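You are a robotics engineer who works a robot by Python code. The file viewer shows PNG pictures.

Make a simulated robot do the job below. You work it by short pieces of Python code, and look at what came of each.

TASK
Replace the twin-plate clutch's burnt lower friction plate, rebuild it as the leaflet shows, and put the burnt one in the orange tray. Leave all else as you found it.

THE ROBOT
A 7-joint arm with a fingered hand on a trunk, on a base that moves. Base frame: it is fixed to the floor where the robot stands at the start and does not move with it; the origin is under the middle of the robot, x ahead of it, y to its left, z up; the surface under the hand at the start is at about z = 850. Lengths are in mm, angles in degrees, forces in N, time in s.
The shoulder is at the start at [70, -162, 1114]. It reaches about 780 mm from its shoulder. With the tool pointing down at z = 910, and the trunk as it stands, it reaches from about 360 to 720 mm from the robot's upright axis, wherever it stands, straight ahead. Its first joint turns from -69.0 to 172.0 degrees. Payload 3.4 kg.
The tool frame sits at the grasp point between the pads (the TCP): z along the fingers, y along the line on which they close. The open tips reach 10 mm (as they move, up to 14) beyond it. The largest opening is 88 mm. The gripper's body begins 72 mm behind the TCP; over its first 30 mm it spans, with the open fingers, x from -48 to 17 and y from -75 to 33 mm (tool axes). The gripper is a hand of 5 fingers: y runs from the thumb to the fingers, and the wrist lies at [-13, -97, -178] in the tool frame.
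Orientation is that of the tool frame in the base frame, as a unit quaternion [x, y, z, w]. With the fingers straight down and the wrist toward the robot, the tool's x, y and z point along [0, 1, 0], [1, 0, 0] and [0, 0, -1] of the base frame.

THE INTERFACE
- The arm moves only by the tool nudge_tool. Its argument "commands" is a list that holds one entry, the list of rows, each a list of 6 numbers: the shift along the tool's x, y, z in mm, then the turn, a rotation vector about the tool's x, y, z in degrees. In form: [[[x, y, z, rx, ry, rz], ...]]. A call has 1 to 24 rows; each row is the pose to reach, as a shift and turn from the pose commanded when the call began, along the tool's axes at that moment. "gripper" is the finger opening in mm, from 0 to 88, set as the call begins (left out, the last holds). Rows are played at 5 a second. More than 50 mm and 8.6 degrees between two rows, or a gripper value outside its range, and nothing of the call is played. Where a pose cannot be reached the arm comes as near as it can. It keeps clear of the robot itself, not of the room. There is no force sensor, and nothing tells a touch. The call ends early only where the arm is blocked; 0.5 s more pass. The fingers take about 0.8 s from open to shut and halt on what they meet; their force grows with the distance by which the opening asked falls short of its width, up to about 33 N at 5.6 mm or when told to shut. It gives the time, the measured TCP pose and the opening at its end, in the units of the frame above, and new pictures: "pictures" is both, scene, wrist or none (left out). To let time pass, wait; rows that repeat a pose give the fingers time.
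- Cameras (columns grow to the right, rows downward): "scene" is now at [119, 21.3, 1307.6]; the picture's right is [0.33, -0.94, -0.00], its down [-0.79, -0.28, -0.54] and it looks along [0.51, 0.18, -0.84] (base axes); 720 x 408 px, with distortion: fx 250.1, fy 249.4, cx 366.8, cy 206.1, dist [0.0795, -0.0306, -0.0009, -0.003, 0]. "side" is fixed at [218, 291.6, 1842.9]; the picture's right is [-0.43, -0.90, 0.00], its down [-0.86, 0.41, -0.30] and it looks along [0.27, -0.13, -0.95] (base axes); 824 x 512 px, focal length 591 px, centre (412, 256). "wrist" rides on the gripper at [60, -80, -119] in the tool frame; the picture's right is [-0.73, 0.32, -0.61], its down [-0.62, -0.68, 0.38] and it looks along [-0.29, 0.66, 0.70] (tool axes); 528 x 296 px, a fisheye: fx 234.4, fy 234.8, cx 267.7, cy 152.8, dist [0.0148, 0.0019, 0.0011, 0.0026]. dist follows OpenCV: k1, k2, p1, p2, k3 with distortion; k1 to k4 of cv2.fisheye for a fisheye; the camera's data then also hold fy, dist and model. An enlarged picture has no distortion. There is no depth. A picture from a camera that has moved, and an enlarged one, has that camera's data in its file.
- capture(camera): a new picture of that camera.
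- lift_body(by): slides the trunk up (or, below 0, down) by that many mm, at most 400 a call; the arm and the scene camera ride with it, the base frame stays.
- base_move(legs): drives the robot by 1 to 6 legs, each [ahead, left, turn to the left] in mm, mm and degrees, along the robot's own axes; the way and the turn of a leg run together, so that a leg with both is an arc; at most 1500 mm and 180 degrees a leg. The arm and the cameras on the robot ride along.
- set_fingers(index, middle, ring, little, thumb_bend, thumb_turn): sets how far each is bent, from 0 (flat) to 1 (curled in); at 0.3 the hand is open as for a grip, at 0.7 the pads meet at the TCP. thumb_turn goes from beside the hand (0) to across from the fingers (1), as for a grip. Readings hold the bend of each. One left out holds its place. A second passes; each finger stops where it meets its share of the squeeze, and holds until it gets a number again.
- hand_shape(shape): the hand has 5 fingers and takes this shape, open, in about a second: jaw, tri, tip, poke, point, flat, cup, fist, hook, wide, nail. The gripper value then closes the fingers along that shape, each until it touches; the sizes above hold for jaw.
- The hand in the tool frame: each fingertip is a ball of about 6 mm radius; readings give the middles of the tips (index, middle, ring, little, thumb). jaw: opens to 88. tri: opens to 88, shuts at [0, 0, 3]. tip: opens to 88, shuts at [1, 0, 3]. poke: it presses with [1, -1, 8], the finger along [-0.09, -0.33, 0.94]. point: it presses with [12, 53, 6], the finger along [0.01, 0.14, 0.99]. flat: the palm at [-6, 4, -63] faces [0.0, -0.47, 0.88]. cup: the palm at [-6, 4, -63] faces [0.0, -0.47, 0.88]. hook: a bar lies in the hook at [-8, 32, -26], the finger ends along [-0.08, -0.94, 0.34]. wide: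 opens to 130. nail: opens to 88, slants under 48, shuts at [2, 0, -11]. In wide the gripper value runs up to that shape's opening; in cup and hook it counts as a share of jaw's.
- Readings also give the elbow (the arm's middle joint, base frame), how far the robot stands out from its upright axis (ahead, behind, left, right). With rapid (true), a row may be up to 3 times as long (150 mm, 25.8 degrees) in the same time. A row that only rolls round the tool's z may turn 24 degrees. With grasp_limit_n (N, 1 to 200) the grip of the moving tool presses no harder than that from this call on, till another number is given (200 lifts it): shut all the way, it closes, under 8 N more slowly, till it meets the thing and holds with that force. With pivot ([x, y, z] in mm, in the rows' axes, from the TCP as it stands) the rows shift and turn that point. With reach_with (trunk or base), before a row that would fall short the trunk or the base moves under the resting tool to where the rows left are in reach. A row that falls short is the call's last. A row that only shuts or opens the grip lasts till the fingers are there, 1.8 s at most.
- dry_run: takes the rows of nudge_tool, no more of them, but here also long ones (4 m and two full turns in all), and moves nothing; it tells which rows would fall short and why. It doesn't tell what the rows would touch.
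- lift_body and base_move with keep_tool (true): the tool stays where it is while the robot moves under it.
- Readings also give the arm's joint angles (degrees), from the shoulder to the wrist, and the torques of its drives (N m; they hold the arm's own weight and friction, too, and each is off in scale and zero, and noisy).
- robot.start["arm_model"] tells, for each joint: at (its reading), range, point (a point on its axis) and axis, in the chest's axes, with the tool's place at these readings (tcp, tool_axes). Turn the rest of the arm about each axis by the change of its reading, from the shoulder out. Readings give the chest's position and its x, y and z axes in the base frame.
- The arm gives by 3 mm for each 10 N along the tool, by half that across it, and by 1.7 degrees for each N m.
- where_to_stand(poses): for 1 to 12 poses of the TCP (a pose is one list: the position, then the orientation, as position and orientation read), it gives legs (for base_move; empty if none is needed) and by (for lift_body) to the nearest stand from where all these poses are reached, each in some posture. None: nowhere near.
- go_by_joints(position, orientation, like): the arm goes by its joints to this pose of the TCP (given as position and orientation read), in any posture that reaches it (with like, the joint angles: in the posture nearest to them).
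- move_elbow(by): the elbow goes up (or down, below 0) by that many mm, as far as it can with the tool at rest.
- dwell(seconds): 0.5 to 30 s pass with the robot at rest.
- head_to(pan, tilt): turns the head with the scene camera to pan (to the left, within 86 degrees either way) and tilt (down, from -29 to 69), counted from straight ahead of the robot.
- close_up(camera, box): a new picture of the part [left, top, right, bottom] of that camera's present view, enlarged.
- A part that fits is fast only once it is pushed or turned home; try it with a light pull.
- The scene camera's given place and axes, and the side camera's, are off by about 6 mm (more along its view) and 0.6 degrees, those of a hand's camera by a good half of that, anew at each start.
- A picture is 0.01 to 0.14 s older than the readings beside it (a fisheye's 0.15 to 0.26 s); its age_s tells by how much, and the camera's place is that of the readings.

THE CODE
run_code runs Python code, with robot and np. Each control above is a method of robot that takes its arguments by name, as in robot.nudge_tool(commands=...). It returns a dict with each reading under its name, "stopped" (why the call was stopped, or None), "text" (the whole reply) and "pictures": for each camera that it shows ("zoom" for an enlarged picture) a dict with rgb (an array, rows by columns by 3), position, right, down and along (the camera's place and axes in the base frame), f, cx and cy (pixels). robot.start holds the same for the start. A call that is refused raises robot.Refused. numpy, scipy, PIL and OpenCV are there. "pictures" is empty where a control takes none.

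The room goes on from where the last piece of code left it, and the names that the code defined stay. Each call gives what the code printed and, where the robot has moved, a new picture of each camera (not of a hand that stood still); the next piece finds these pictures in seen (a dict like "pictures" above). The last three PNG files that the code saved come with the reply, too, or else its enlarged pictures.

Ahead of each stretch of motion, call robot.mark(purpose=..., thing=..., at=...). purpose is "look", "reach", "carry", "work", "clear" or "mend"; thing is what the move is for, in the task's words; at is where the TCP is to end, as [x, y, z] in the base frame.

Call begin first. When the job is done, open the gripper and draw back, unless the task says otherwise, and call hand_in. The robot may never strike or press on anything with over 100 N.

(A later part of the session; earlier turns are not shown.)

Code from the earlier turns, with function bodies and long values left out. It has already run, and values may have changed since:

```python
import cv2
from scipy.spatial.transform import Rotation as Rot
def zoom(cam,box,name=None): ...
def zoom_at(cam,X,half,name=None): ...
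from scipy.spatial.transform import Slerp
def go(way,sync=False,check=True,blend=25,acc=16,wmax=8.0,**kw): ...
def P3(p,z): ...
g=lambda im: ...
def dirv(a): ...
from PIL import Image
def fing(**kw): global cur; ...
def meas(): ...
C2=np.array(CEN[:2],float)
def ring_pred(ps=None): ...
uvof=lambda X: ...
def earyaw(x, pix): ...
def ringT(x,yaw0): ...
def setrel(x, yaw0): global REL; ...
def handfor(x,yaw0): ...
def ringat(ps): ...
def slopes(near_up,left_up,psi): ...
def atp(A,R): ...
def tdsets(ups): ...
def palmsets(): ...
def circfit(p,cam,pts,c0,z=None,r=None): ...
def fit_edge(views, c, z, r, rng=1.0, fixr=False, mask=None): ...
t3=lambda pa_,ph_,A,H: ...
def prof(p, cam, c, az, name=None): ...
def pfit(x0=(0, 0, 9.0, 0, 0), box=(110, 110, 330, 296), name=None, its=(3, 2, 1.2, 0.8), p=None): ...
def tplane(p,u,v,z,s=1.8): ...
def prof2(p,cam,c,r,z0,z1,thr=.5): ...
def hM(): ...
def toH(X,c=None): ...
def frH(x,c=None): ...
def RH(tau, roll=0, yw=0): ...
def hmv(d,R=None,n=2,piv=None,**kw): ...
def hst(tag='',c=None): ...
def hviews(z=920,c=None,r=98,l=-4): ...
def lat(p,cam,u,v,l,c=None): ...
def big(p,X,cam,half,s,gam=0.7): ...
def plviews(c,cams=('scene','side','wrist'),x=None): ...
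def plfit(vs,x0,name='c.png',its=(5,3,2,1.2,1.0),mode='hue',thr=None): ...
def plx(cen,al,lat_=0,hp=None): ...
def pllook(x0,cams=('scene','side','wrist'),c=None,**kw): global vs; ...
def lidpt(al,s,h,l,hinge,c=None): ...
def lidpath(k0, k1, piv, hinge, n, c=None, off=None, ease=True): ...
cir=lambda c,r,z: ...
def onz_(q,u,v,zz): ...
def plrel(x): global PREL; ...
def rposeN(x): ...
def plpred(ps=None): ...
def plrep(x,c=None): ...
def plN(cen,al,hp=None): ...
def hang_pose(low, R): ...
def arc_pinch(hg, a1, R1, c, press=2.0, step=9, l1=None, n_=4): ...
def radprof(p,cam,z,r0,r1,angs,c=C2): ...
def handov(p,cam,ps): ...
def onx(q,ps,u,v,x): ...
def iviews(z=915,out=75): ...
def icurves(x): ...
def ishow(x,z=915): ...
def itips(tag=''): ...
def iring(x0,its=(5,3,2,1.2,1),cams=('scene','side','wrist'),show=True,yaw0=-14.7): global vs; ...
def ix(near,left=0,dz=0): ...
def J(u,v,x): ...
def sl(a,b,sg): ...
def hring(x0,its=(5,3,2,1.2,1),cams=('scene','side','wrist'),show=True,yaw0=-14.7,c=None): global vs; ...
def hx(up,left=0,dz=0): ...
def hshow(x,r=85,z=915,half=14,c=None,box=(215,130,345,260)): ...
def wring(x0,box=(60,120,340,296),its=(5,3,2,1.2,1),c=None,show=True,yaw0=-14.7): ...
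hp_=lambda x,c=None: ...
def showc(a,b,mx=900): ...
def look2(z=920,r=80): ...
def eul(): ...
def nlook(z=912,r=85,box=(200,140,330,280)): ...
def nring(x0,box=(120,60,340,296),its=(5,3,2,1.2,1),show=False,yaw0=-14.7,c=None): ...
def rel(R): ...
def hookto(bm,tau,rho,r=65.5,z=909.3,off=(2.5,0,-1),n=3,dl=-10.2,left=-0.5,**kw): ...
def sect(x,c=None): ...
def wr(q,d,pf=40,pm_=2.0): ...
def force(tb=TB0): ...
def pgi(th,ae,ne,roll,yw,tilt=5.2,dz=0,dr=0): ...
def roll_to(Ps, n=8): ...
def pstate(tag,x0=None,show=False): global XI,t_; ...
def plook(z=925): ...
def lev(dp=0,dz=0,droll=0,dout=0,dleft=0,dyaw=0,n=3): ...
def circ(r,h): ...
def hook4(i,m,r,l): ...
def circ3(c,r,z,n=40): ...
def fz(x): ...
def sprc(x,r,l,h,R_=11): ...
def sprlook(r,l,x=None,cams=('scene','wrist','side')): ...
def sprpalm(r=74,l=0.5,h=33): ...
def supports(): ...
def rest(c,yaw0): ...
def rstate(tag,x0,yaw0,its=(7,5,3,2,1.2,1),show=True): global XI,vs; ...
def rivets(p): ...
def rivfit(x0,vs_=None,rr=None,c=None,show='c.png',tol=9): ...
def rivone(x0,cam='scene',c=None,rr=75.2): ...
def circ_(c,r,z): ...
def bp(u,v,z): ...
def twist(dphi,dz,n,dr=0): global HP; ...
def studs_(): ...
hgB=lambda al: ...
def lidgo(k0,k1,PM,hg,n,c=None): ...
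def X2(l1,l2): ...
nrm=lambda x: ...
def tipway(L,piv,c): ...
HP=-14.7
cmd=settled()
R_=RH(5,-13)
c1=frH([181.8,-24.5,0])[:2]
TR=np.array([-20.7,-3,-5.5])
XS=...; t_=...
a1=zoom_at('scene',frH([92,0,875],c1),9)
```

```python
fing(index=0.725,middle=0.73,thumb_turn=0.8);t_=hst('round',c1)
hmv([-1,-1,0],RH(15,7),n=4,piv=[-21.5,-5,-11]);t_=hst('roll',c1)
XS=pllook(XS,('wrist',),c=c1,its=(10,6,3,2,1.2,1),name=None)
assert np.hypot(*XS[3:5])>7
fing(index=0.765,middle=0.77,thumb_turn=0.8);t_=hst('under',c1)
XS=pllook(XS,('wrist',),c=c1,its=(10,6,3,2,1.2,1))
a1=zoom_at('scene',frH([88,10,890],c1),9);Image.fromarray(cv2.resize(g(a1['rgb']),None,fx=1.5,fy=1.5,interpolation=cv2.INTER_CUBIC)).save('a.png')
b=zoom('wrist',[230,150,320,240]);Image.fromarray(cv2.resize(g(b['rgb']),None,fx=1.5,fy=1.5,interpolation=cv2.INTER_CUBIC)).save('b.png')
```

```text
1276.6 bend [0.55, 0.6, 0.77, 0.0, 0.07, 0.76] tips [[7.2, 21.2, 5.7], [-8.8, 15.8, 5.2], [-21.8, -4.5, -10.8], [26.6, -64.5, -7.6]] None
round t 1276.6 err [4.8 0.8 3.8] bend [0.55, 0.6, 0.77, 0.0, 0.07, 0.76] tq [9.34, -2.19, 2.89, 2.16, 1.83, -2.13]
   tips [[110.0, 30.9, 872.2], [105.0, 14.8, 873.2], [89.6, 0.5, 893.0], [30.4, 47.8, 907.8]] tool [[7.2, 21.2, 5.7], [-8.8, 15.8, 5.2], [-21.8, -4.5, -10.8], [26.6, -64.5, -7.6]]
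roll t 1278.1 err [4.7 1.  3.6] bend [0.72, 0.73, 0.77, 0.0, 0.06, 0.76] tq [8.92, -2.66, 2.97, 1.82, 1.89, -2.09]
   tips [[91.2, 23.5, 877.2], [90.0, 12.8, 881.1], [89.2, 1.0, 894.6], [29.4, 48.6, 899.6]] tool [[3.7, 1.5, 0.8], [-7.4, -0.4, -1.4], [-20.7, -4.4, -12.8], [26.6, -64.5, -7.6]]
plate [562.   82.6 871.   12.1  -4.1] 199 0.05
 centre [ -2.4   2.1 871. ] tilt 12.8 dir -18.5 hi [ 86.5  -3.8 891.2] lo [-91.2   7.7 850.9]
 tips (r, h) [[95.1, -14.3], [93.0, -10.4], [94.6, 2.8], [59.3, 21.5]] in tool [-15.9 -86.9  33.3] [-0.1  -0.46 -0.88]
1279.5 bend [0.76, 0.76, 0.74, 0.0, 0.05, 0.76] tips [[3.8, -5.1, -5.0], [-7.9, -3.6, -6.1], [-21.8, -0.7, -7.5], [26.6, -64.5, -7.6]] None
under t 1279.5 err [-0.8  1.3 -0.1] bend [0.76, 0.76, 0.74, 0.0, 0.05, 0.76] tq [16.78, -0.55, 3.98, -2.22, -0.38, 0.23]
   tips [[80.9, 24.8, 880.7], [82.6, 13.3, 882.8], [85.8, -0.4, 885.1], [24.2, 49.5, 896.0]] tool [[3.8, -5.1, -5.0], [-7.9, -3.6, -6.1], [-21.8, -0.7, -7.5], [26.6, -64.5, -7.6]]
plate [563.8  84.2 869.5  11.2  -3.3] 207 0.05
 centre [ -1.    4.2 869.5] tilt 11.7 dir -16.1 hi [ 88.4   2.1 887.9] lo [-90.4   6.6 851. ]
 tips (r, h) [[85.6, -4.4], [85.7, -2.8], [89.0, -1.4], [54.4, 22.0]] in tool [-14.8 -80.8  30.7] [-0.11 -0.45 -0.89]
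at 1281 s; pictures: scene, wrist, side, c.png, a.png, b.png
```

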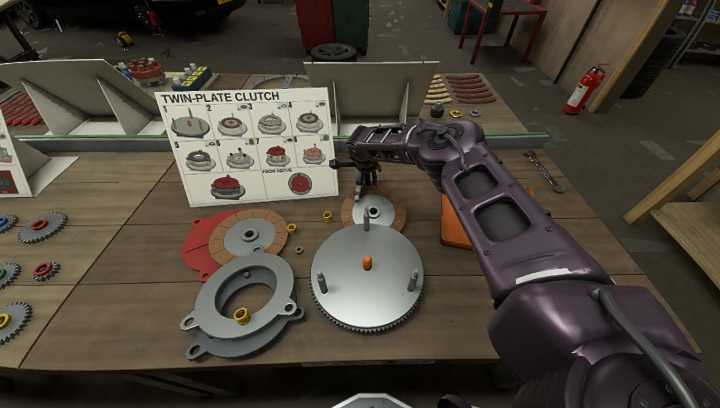

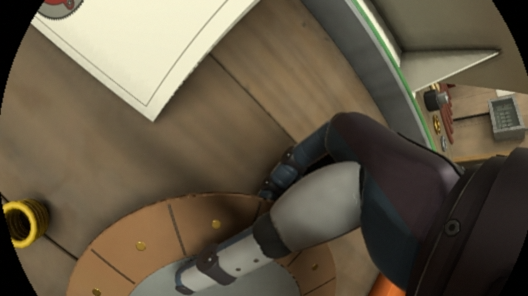

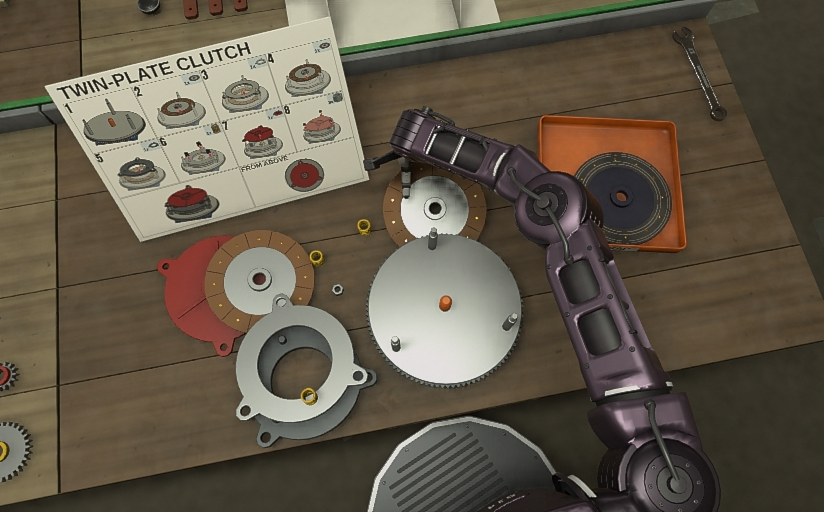

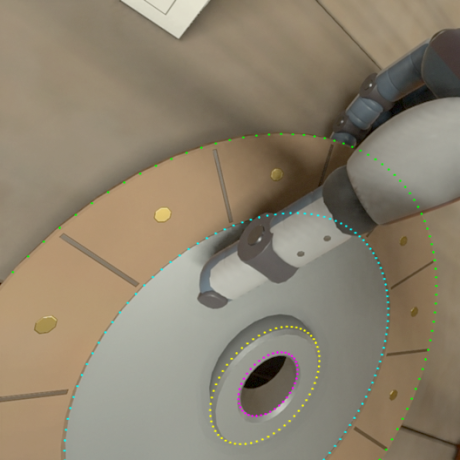

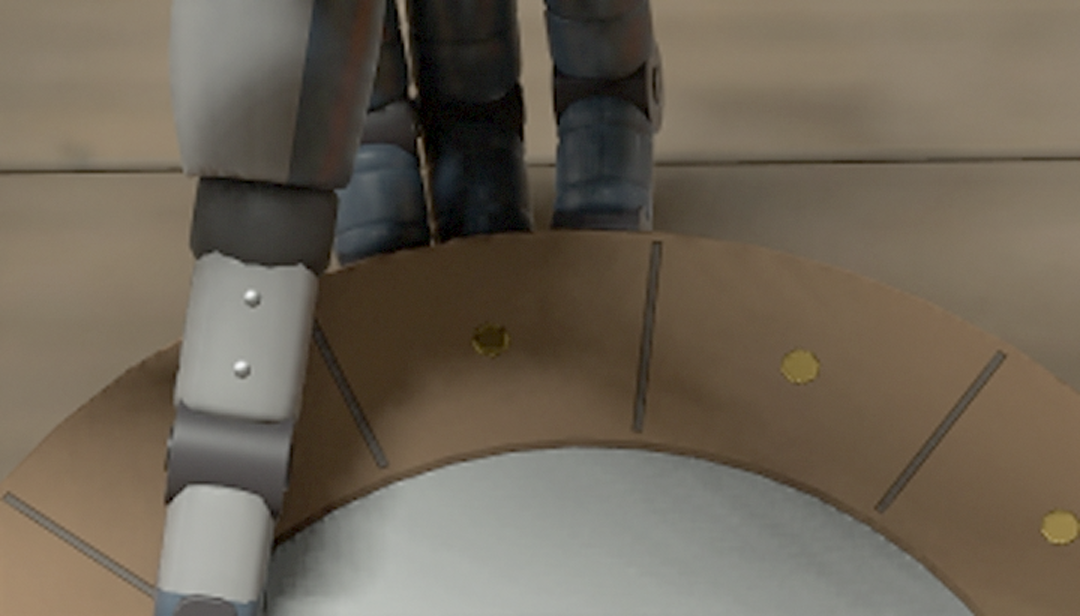

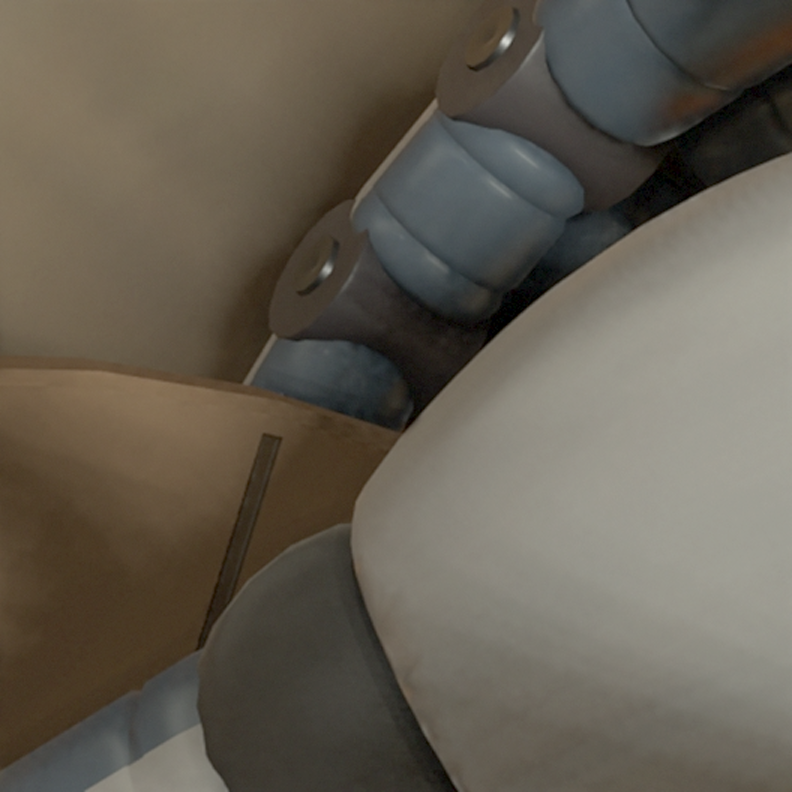

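```python
c1=frH([181.5,-20.5,0])[:2]
fing(index=0.79,middle=0.77,ring=0.76,thumb_bend=0.0,thumb_turn=1.0)
hgS=lambda al:(-91.3+4.8*np.sin(np.radians(al)),850.5)
PM=np.array([-8,-4.,-6.5])
lidgo((11.7,176,-3,9,15,7),(20.5,153,-6.5,-6,32,2),PM,hgS,10,c=c1);t_=hst('up',c1)
XS=pllook(plx(lidpt(20.5,91.3,0,0,hgS(20.5),c1),20.5),('wrist','scene'),c=c1,its=(10,6,3,2,1.2,1))
a1=zoom_at('scene',frH([0,0,880],c1),24);Image.fromarray(cv2.resize(g(a1['rgb']),None,fx=1.5,fy=1.5,interpolation=cv2.INTER_CUBIC)).save('a.png')
b=zoom('wrist',[200,100,360,260]);Image.fromarray(g(b['rgb'])).save('b.png')
```

```text
1282.2 bend [0.78, 0.76, 0.76, 0.0, 0.0, 0.98] tips [[3.6, -8.9, -7.9], [-7.9, -4.2, -7.1], [-21.3, -3.7, -8.3], [2.2, -66.3, -5.8]] None
off [ 0.7 -1.1  0.2] [-0. -0. -0.]
up t 1284.9 err [-1.6  0.4  0.9] bend [0.78, 0.77, 0.76, 0.0, 0.0, 0.98] tq [16.1, 0.22, 3.65, -1.92, 0.1, -0.02]
   tips [[55.7, 6.8, 901.4], [54.1, -6.0, 900.7], [56.1, -19.8, 901.2], [1.1, 5.5, 930.9]] tool [[4.3, -4.4, -9.7], [-8.5, -5.2, -7.9], [-22.3, -3.6, -9.0], [2.2, -66.3, -5.8]]
plate [559.9  77.8 883.9  20.1  -7.5] 415 0.13
 centre [ -3.   -7.  883.9] tilt 21.2 dir -19.9 hi [ 81.8 -14.9 916.9] lo [-87.7   0.5 850.8]
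 tips (r, h) [[62.7, -4.3], [59.4, -4.8], [62.6, -5.5], [23.8, 42.8]] in tool [ -9.  -44.7  36.7] [ 0.  -0.8 -0.6]
at 1287 s; pictures: scene, wrist, side, c.png, a.png, b.png
```

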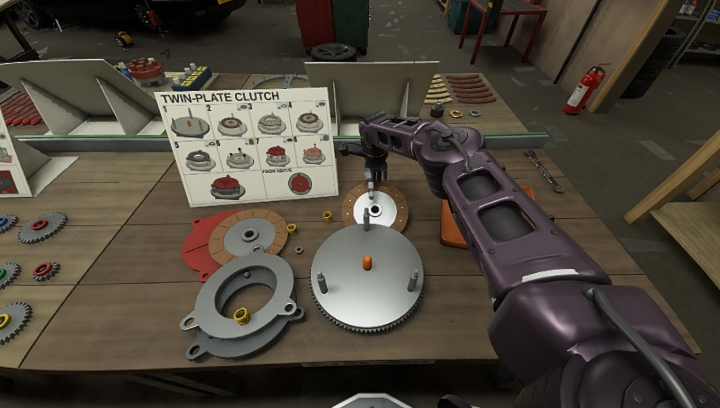

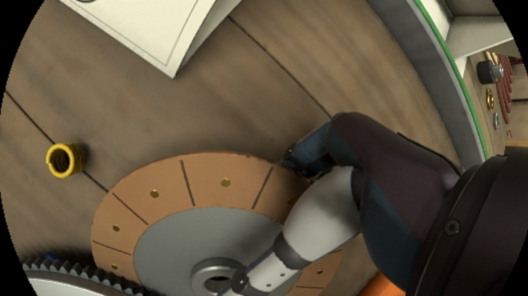

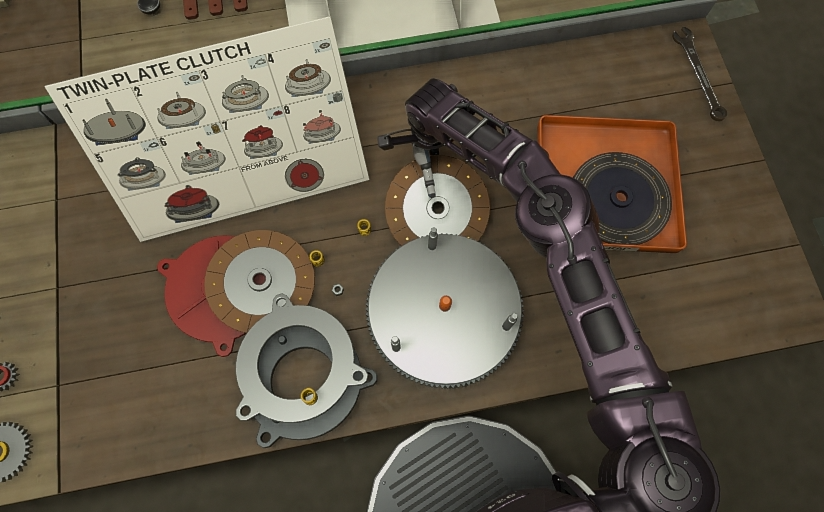

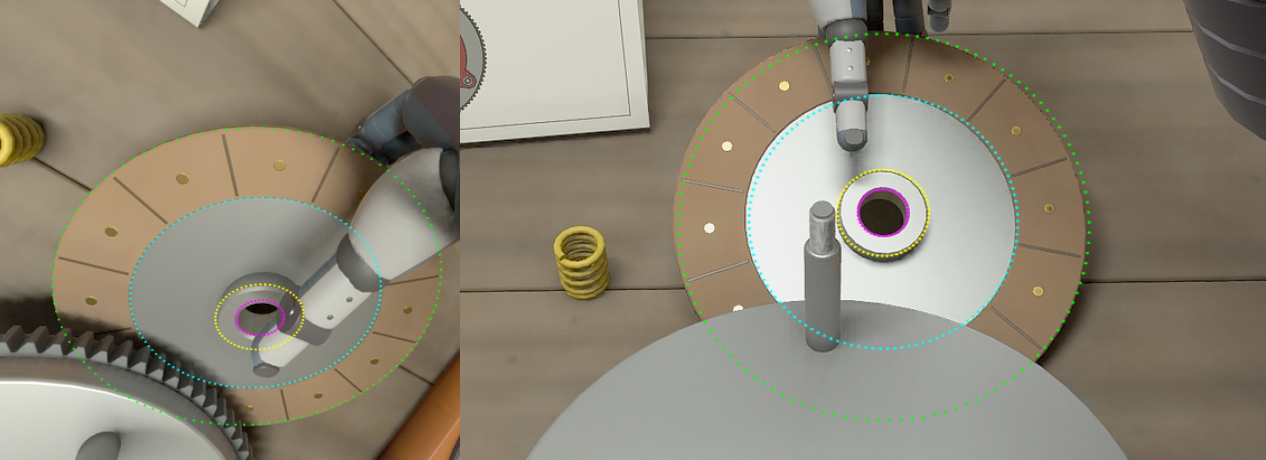

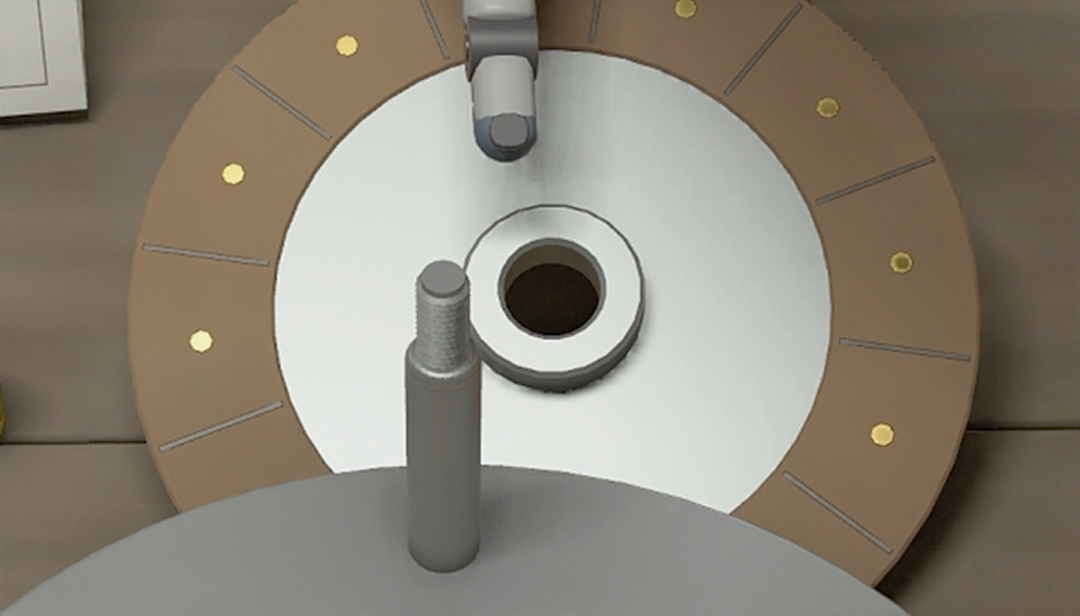

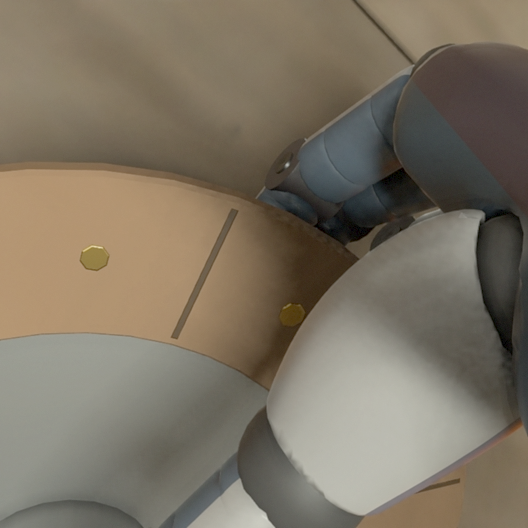

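```python
robot.mark(purpose='reach',thing='spare friction plate (pinch its faces)',at=[float(x) for x in cmd[0]])
fing(thumb_bend=0.95,thumb_turn=1.0)
cur=robot.dwell(seconds=1.0)
t_=hst('pinch',c1)
XS=pllook(XS,('wrist','scene'),c=c1,its=(8,5,3,2,1.2,1))
b=zoom('wrist',[200,100,360,260]);Image.fromarray(g(b['rgb'])).save('b.png')
```

```text
1288.7 bend [0.74, 0.74, 0.74, 0.0, 0.59, 1.0] tips [[5.1, 0.9, -2.4], [-9.6, 0.4, -5.1], [-22.8, 0.4, -6.9], [0.1, -17.6, 1.9]] None
pinch t 1289.7 err [-3.9  1.4  3.6] bend [0.74, 0.75, 0.75, 0.0, 0.58, 1.0] tq [14.38, -0.81, 2.62, -1.2, -0.35, 0.49]
   tips [[54.1, 8.3, 895.0], [55.2, -6.4, 897.9], [55.4, -20.4, 901.6], [36.3, 3.4, 901.7]] tool [[5.1, 0.9, -2.4], [-9.6, 0.4, -5.1], [-23.7, -1.2, -8.0], [0.1, -17.6, 1.9]]
plate [560.9  82.  884.4  15.2 -14.6] 564 0.1
 centre [ -3.1  -2.7 884.4] tilt 20.6 dir -43.8 hi [ 71.4 -44.6 916.6] lo [-77.7  38.9 852.3]
 tips (r, h) [[58.8, -5.8], [59.6, -5.9], [63.3, -4.9], [43.1, 5.2]] in tool [ -5.5 -40.8  38.1] [ 0.15 -0.77 -0.62]
at 1290 s; pictures: scene, wrist, side, c.png, b.png
```

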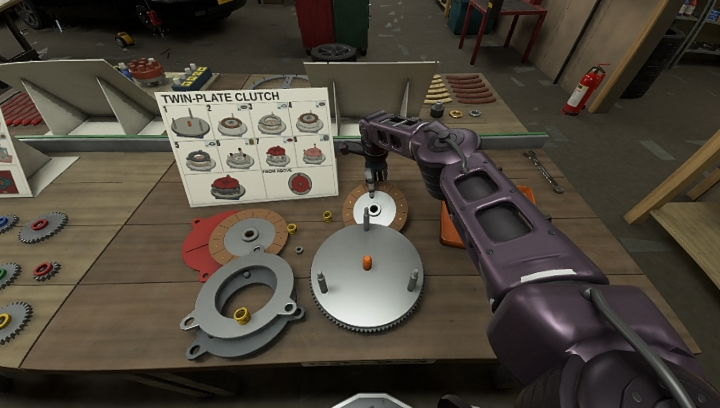

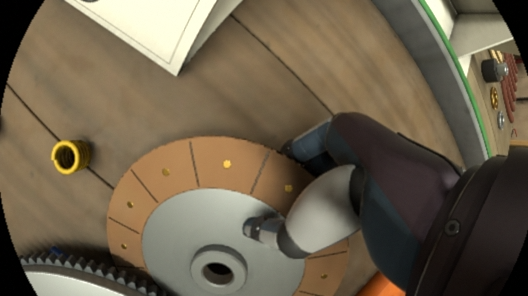

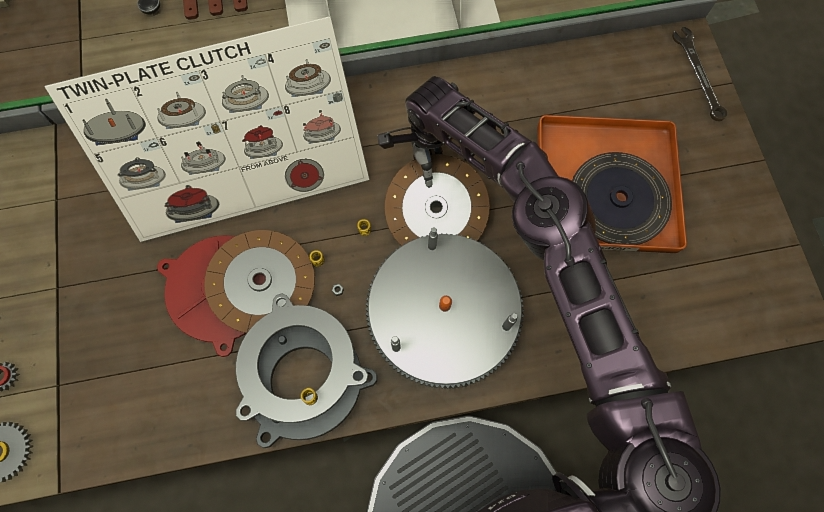

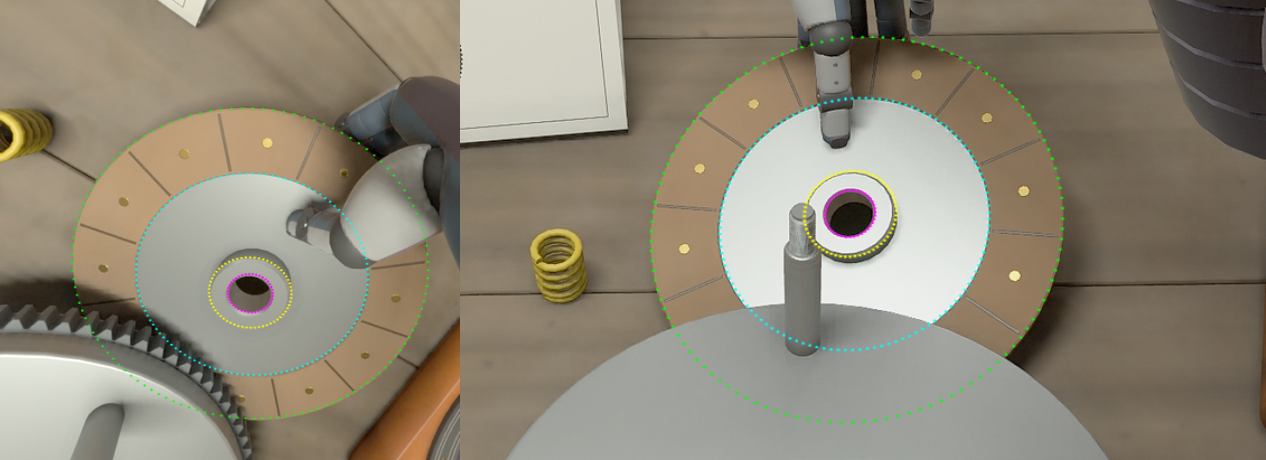

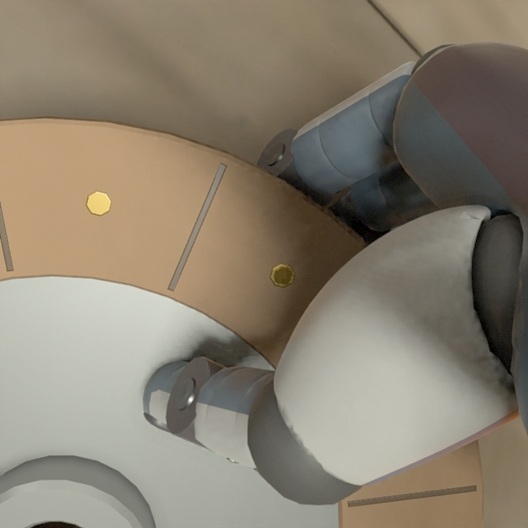

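```python
PP=np.array([0,-6.,-1.]);p0=toH(cmd[0]+cmd[1]@PP,c1);print(p0)
robot.mark(purpose='carry',thing='spare friction plate',at=[float(x) for x in P3(C2,905)+88*dirv(45.3)])
W=[((10,0,14),RH(30,0),6),((13,0,40),RH(27,0),8),((13,0,72),RH(24,0),8),((11,0,92),RH(22,0),5),((10,0,108),RH(22,0),5)]
ok=go([(frH(p0+d,c1)-R@PP,R,s_,5) for d,R,s_ in W],acc=4);t_=hst('hang',c1)
XS=nrm(pllook(plN(frH(p0+[6,-4,108-50],c1),80,hp=HP-10),('wrist','scene'),c=c1,its=(14,10,6,3,2,1.2,1)));print(plrel(XS))
b=zoom('wrist',[160,100,360,296]);Image.fromarray(g(b['rgb'])).save('b.png')
```

```text
[ 51.36   1.87 894.11]
t 1293.8 tcp [630.32  69.75 999.59] yaw -14.7 tilt [-20.62   5.63] err [0.97 0.98 0.65] (end [0.86 1.23 0.56] ) gap 0.0 q [99.3, 34.7, -113.3, 59.9, 94.8, -67.6, 46.3] tq [16.51, -1.98, 6.01, -1.99, 0.0, 0.11, -0.01]
hang t 1293.8 err [0.6 1.3 0.6] bend [0.74, 0.76, 0.78, 0.0, 0.61, 1.0] tq [16.51, -1.98, 6.01, -1.99, 0.0, 0.11]
   tips [[68.8, 8.4, 1002.5], [68.1, -4.7, 1007.9], [64.4, -17.9, 1013.3], [56.5, 5.1, 1003.0]] tool [[5.2, 0.4, -3.3], [-7.9, -2.2, -8.1], [-21.0, -7.7, -11.8], [1.9, -11.2, 0.8]]
plate [612.3  63.4 956.7  -0.    0.    0. ] 749 0.16
 centre [ 51.4  -7.6 956.7] tilt 81.0 dir -30.2 hi [  65.2  -11.3 1046.9] lo [ 37.6  -3.6 866.5]
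 tips (r, h) [[51.2, -5.2], [53.4, -7.2], [58.7, -6.2], [47.9, 5.8]] in tool [-10.9   1.4  45.6] [ 0.26 -0.94  0.21]
(array([-10.88,   1.37,  45.61]), array([ 0.26, -0.94,  0.21]))
at 1294 s; pictures: scene, wrist, side, c.png, b.png
```

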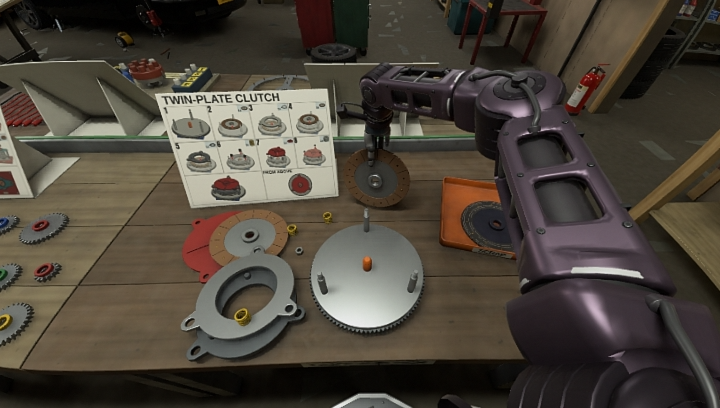

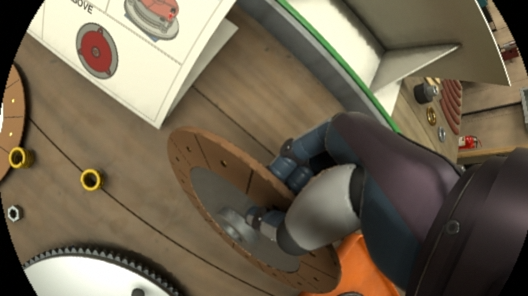

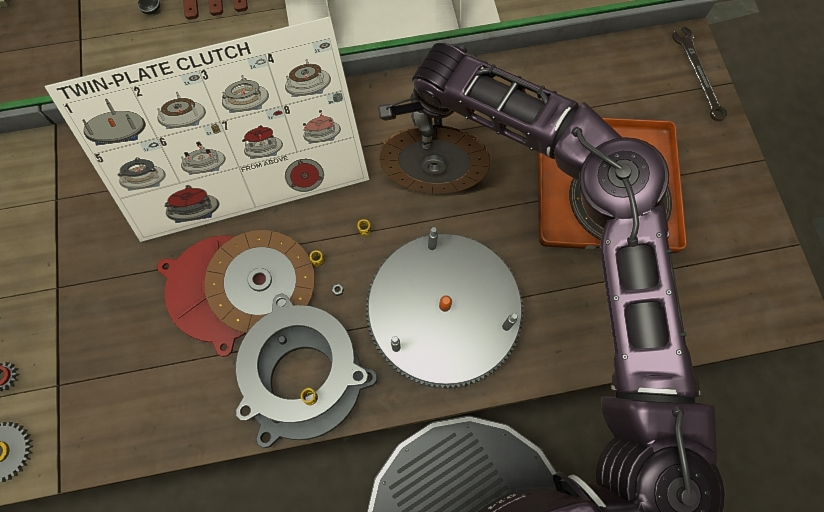

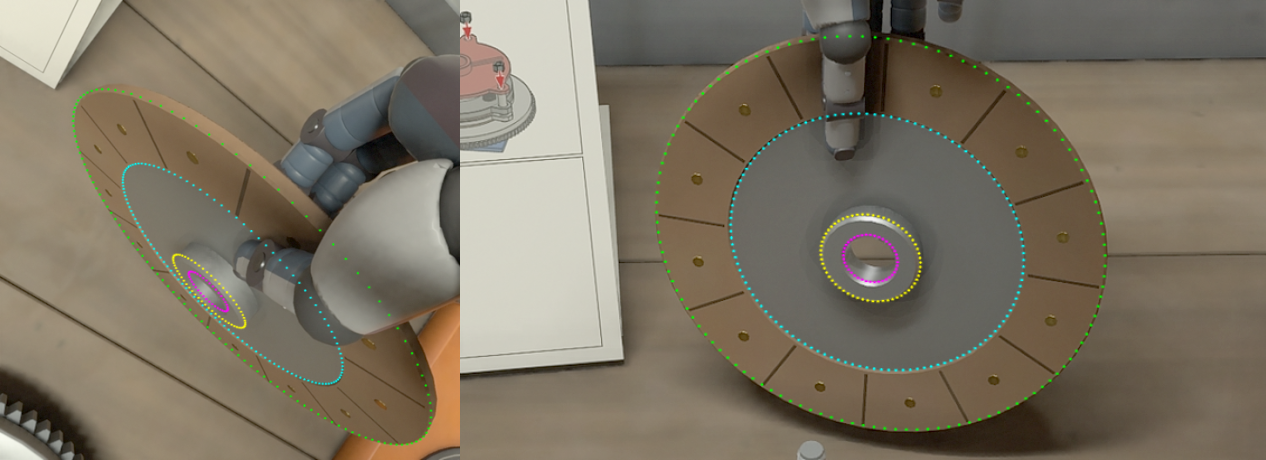

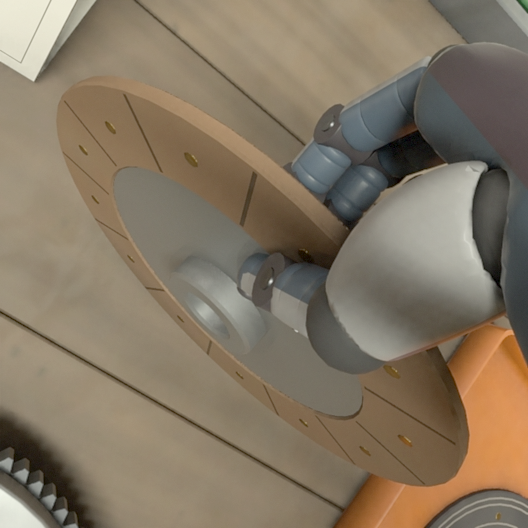

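```python
HP=45.3
R1=RH(22,0,14);Rm_=Slerp([0,1],Rot.from_matrix(np.array([cmd[1],R1])))
Pz=hang_pose(frH([-70,0,1000]),R1);Pl=hang_pose(frH([-74,0,945]),R1);Pe=hang_pose(frH([-82,0,906]),R1)
way=[(np.r_[cmd[0][:2]+[-15,0],Pz[2]+5],Rm_(0.2).as_matrix(),22,55),(Pz+[0,0,8],R1,26,28),(Pl,R1,16,20),(Pe,R1,8)]
ok=go(way,acc=4,wmax=6);t_=hst('hover')
XS=nrm(pllook(plpred(),its=(14,10,6,3,2,1.2,1)));print(plrel(XS))
```

```text
t 1300.9 tcp [ 343.25  122.08 1041.76] yaw 59.3 tilt [-11.04 -18.24] err [-2.33  1.56  2.79] (end [-2.19  1.58  2.43] ) gap 0.0 q [126.5, 59.5, -125.2, 137.5, 94.9, -61.2, 20.3] tq [8.63, -3.94, 5.81, -1.32, -0.02, 0.28, 0.03]
hover t 1300.9 err [-0.5  2.7  2.6] bend [0.74, 0.76, 0.78, 0.0, 0.61, 1.0] tq [8.63, -3.94, 5.81, -1.32, -0.02, 0.28]
   tips [[-54.6, 23.6, 1044.2], [-52.4, 9.0, 1049.1], [-53.1, -4.2, 1055.7], [-66.8, 16.3, 1044.8]] tool [[6.5, 1.3, -3.3], [-8.2, -1.8, -7.4], [-20.8, -7.9, -12.1], [2.4, -11.5, 1.2]]
plate [      345.        103.5       996.9 -13828500.7 -12755840.8   2918780.2] 989 0.29
 centre [-67.4   2.4 996.9] tilt 81.2 dir 42.7 hi [ -53.5    1.6 1087.1] lo [-81.4   2.9 906.6]
 tips (r, h) [[53.2, -4.5], [54.4, -6.6], [60.7, -5.4], [49.3, 7.3]] in tool [-11.    2.6  47.1] [ 0.28 -0.94  0.21]
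(array([-11.03,   2.63,  47.11]), array([ 0.28, -0.94,  0.21]))
at 1301 s; pictures: scene, wrist, side
```

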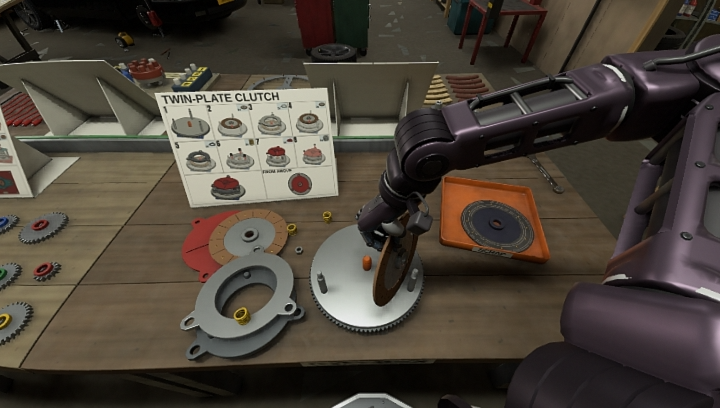

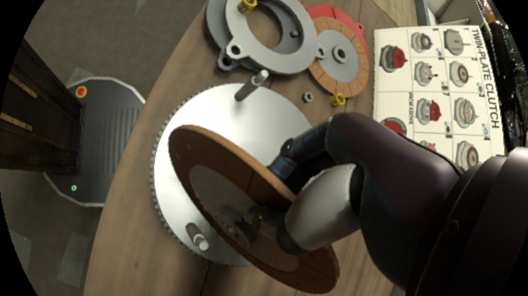

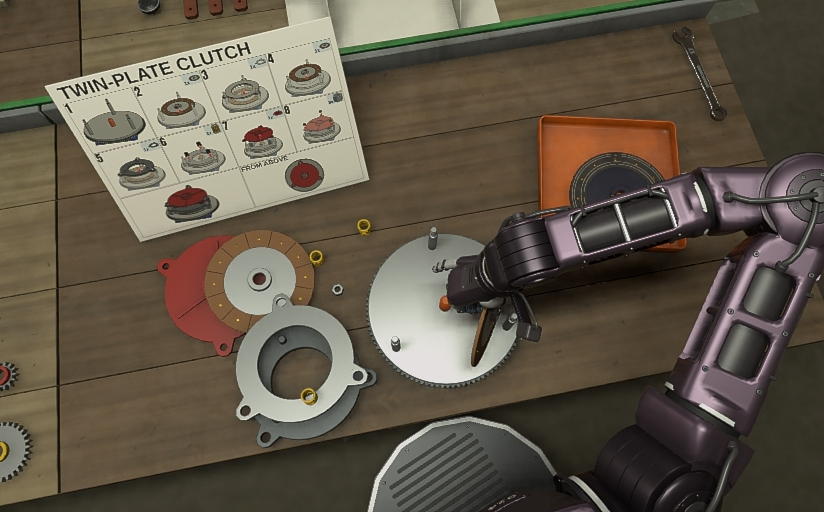

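```python
PP=np.array([1,-5.5,-1.])
ok=go([(cmd[0]+hM()@[-3,-2,-8],cmd[1],5)],acc=4)
ok=go(arc_pinch((-85,0,896.0),50,RH(25,-6,13),None,step=12,l1=11),acc=5)
XS=nrm(pllook(plN(lidpt(49,91.3,0,0,(-85,900)),49),its=(14,10,6,3,2,1.2,1)));t_=hst('lean')
```

```text
t 1301.8 tcp [ 343.92  118.63 1033.34] yaw 59.3 tilt [-11.05 -18.22] err [-0.97  1.66  2.37] (end [-2.2   1.32  1.43] ) gap 0.0 q [122.8, 61.2, -122.9, 137.8, 92.5, -62.3, 20.3] tq [9.4, -3.47, 5.86, -1.07, -0.02, 0.11, 0.02]
t 1303.8 tcp [ 393.15  165.76 1005.3 ] yaw 61.2 tilt [-17.05 -17.23] err [0.42 1.27 5.47] (end [-0.53  1.81  5.76] ) gap 0.0 q [112.4, 47.5, -120.1, 120.5, 99.1, -57.4, 15.4] tq [8.59, -1.56, 4.07, 0.09, 0.18, 0.08, -0.02]
plate [  376.8   133.4   970.8 -1311.4  -686.7  1052.6] 1217 0.16
 centre [-23.8   0.9 970.8] tilt 54.6 dir 27.6 hi [  26.6  -15.3 1045.2] lo [-74.3  16.7 896.4]
 tips (r, h) [[54.2, -2.2], [55.8, -4.6], [61.5, -3.3], [47.9, 6.8]] in tool [ -7.1 -18.9  45.9] [ 0.48 -0.86 -0.2 ]
lean t 1303.8 err [1.1 1.1 5.6] bend [0.73, 0.76, 0.78, 0.0, 0.61, 0.99] tq [8.59, -1.56, 4.07, 0.09, 0.18, 0.08]
   tips [[12.0, 19.3, 1007.2], [13.9, 4.1, 1012.0], [13.0, -9.7, 1019.0], [1.1, 14.7, 1010.0]] tool [[6.4, 2.3, -2.2], [-8.2, -1.8, -7.4], [-20.6, -8.9, -13.3], [4.7, -9.6, -0.1]]
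at 1304 s; pictures: scene, wrist, side
```

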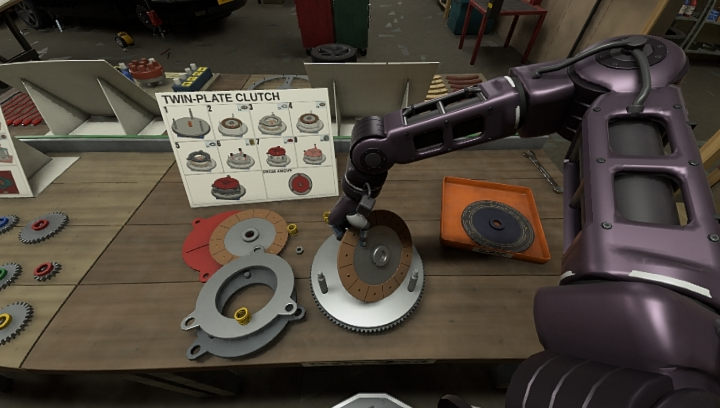

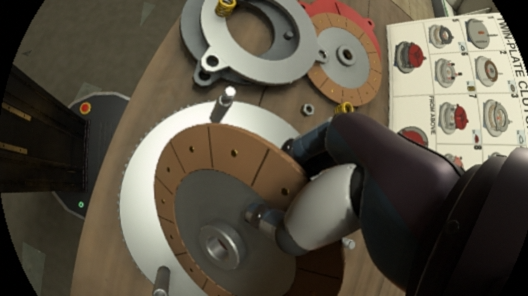

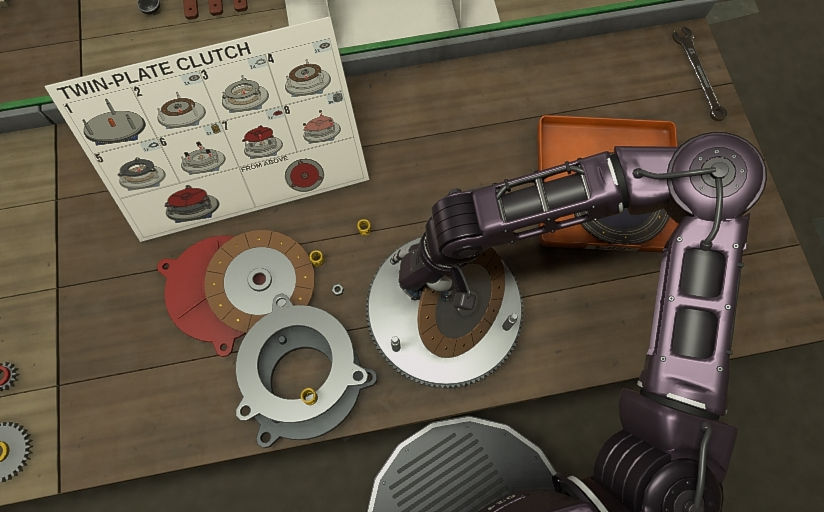

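```python
PP=np.array([4,-4.5,-1.]);pm,Rm=meas();pc=toH(pm+Rm@PP);cc=toH(cmd[0]+cmd[1]@PP);print(pc,cc)
off=np.array([-0.5,1.5,2.3])
W=[(pc+[-7,1,-1.5],RH(25,-6,13),5),(np.array([17,17,992.]),RH(26,-5,13),9),(np.array([31,17,975.]),RH(27,-4,13),7)]
ok=go([(frH(p-off)-R@PP,R,s_,5) for p,R,s_ in W],acc=4)
XS=nrm(pllook(plN(frH([-8,0,948]),33,hp=HP-15),its=(14,10,6,3,2,1.2,1)));t_=hst('lean')
a1=zoom_at('scene',frH([0,0,945]),14);Image.fromarray(cv2.resize(g(a1['rgb']),None,fx=1.5,fy=1.5,interpolation=cv2.INTER_CUBIC)).save('a.png')
```

```text
[   6.12   15.26 1008.62] [   5.03   14.15 1002.95]
t 1305.6 tcp [410.54 184.94 973.6 ] yaw 60.2 tilt [-16.63 -20.01] err [0.13 0.84 4.04] (end [-0.5   1.    4.54] ) gap 0.0 q [107.8, 39.8, -121.6, 114.4, 95.5, -55.5, 17.9] tq [11.29, -1.38, 5.75, -1.26, -0.31, 0.48, -0.11]
plate [    387.7     147.7     948.3 -781925.1 -789009.4 1642417.5] 1201 0.24
 centre [ -5.9   3.2 948.3] tilt 34.1 dir 45.3 hi [ 69.7   2.8 999.4] lo [-81.6   3.1 897.1]
 tips (r, h) [[53.4, -4.5], [54.8, -4.3], [58.1, -4.5], [46.9, 6.1]] in tool [ -2.3 -27.4  42.3] [ 0.18 -0.85 -0.48]
lean t 1305.6 err [0.5 0.8 4.3] bend [0.72, 0.73, 0.73, 0.0, 0.61, 1.0] tq [11.29, -1.38, 5.75, -1.26, -0.31, 0.48]
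   tips [[38.7, 19.5, 973.0], [41.8, 4.3, 975.4], [43.9, -7.7, 976.5], [28.4, 14.1, 978.9]] tool [[5.4, 3.8, -0.5], [-9.9, 1.9, -3.5], [-22.0, 0.4, -4.9], [2.8, -9.0, -0.9]]
at 1306 s; pictures: scene, wrist, side, a.png
```

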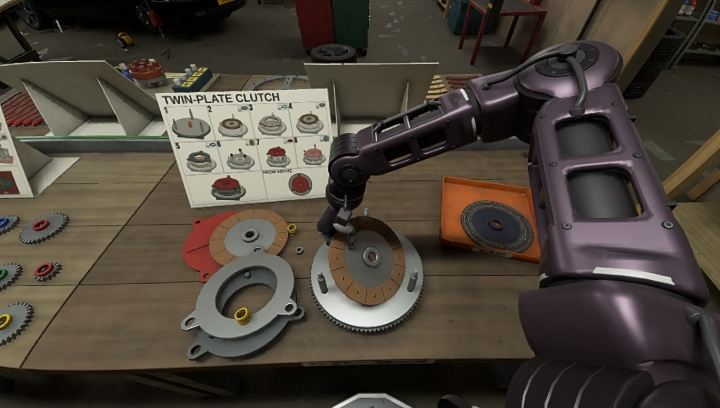

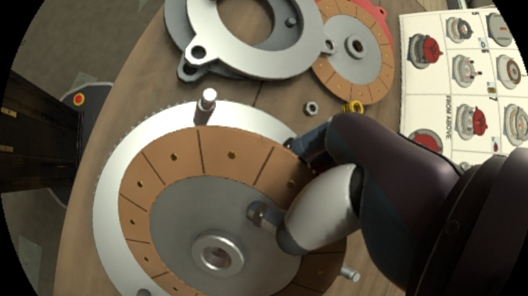

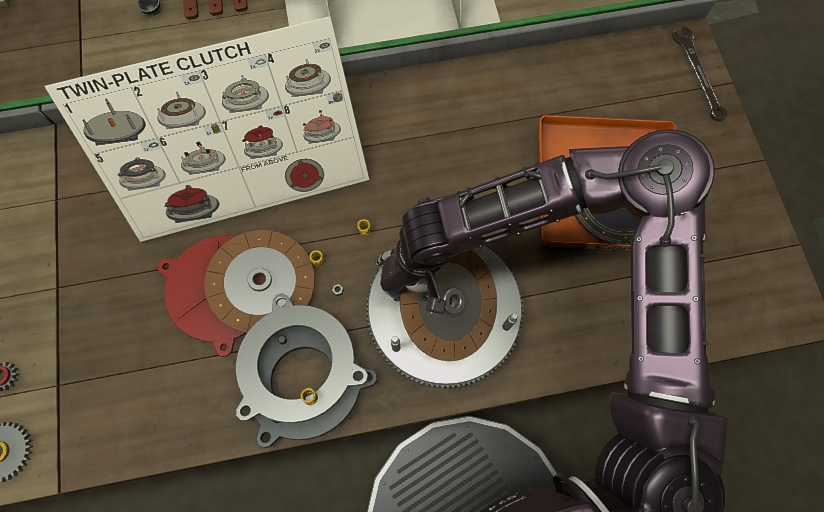

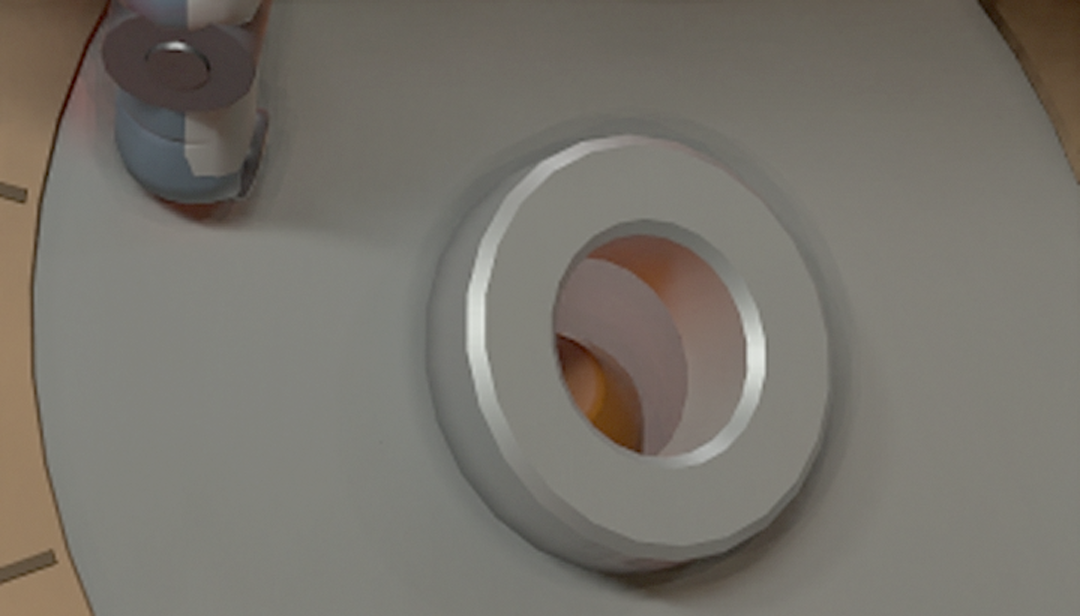

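```python
pm,Rm=meas();pc=toH(pm+Rm@PP);off=pc-toH(cmd[0]+cmd[1]@PP);print(pc,off)
hg=np.array([-81.6,898.]);L_=np.hypot(pc[0]-hg[0],pc[2]-hg[1]);a0=np.degrees(np.arctan2(pc[2]-hg[1],pc[0]-hg[0]))
W=[(np.array([h_+L_*np.cos(np.radians(a0-34.1+a)),pc[1]-0.5,898+L_*np.sin(np.radians(a0-34.1+a))]),R,s_) for a,h_,R,s_ in((29,-83,RH(28,-4,12),6),(24,-84.5,RH(29,-3,11),5),(19.5,-86.5,RH(29,-3,10),4))]
ok=go([(frH(p-off*[1,1,0.8])-R@PP,R,s_,4) for p,R,s_ in W],acc=3)
XS=nrm(pllook(plN(frH([0,3,929]),20),its=(10,6,3,2,1.2,1)));t_=hst('on pin')
a1=zoom_at('scene',frH([0,0,935]),12);Image.fromarray(cv2.resize(g(a1['rgb']),None,fx=1.5,fy=1.5,interpolation=cv2.INTER_CUBIC)).save('a.png')
b=zoom('wrist',[170,200,280,296]);Image.fromarray(g(b['rgb'])).save('b.png')
```

```text
[ 32.06  16.29 977.04] [0.56 0.79 4.34]
t 1307.6 tcp [417.92 194.57 948.12] yaw 56.9 tilt [-19.14 -22.6 ] err [-0.84  3.15  8.98] (end [-1.36  3.18  8.96] ) gap 0.0 q [104.1, 34.2, -122.5, 108.7, 94.7, -56.7, 21.3] tq [9.05, -2.03, 3.8, -0.16, -0.46, 1.47, -0.08]
plate [ 391.5  151.9  931.4 -158.1 -161.1  565.3] 1227 0.2
 centre [ -0.3   3.4 931.4] tilt 21.8 dir 45.5 hi [ 84.5   3.8 965.3] lo [-85.1   3.4 897.6]
 tips (r, h) [[56.3, -5.0], [56.6, -5.0], [60.2, -4.6], [46.9, 7.2]] in tool [ -3.9 -34.3  39.8] [ 0.11 -0.79 -0.6 ]
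on pin t 1307.6 err [1.5 3.  9. ] bend [0.72, 0.73, 0.73, 0.0, 0.59, 1.0] tq [9.05, -2.03, 3.8, -0.16, -0.46, 1.47]
   tips [[51.0, 21.8, 946.6], [54.1, 6.0, 947.7], [56.5, -7.4, 949.1], [38.9, 16.3, 954.8]] tool [[6.3, 4.2, -0.3], [-9.7, 3.4, -2.2], [-23.2, 2.4, -4.1], [3.4, -11.2, -0.9]]
at 1308 s; pictures: scene, wrist, side, a.png, b.png
```

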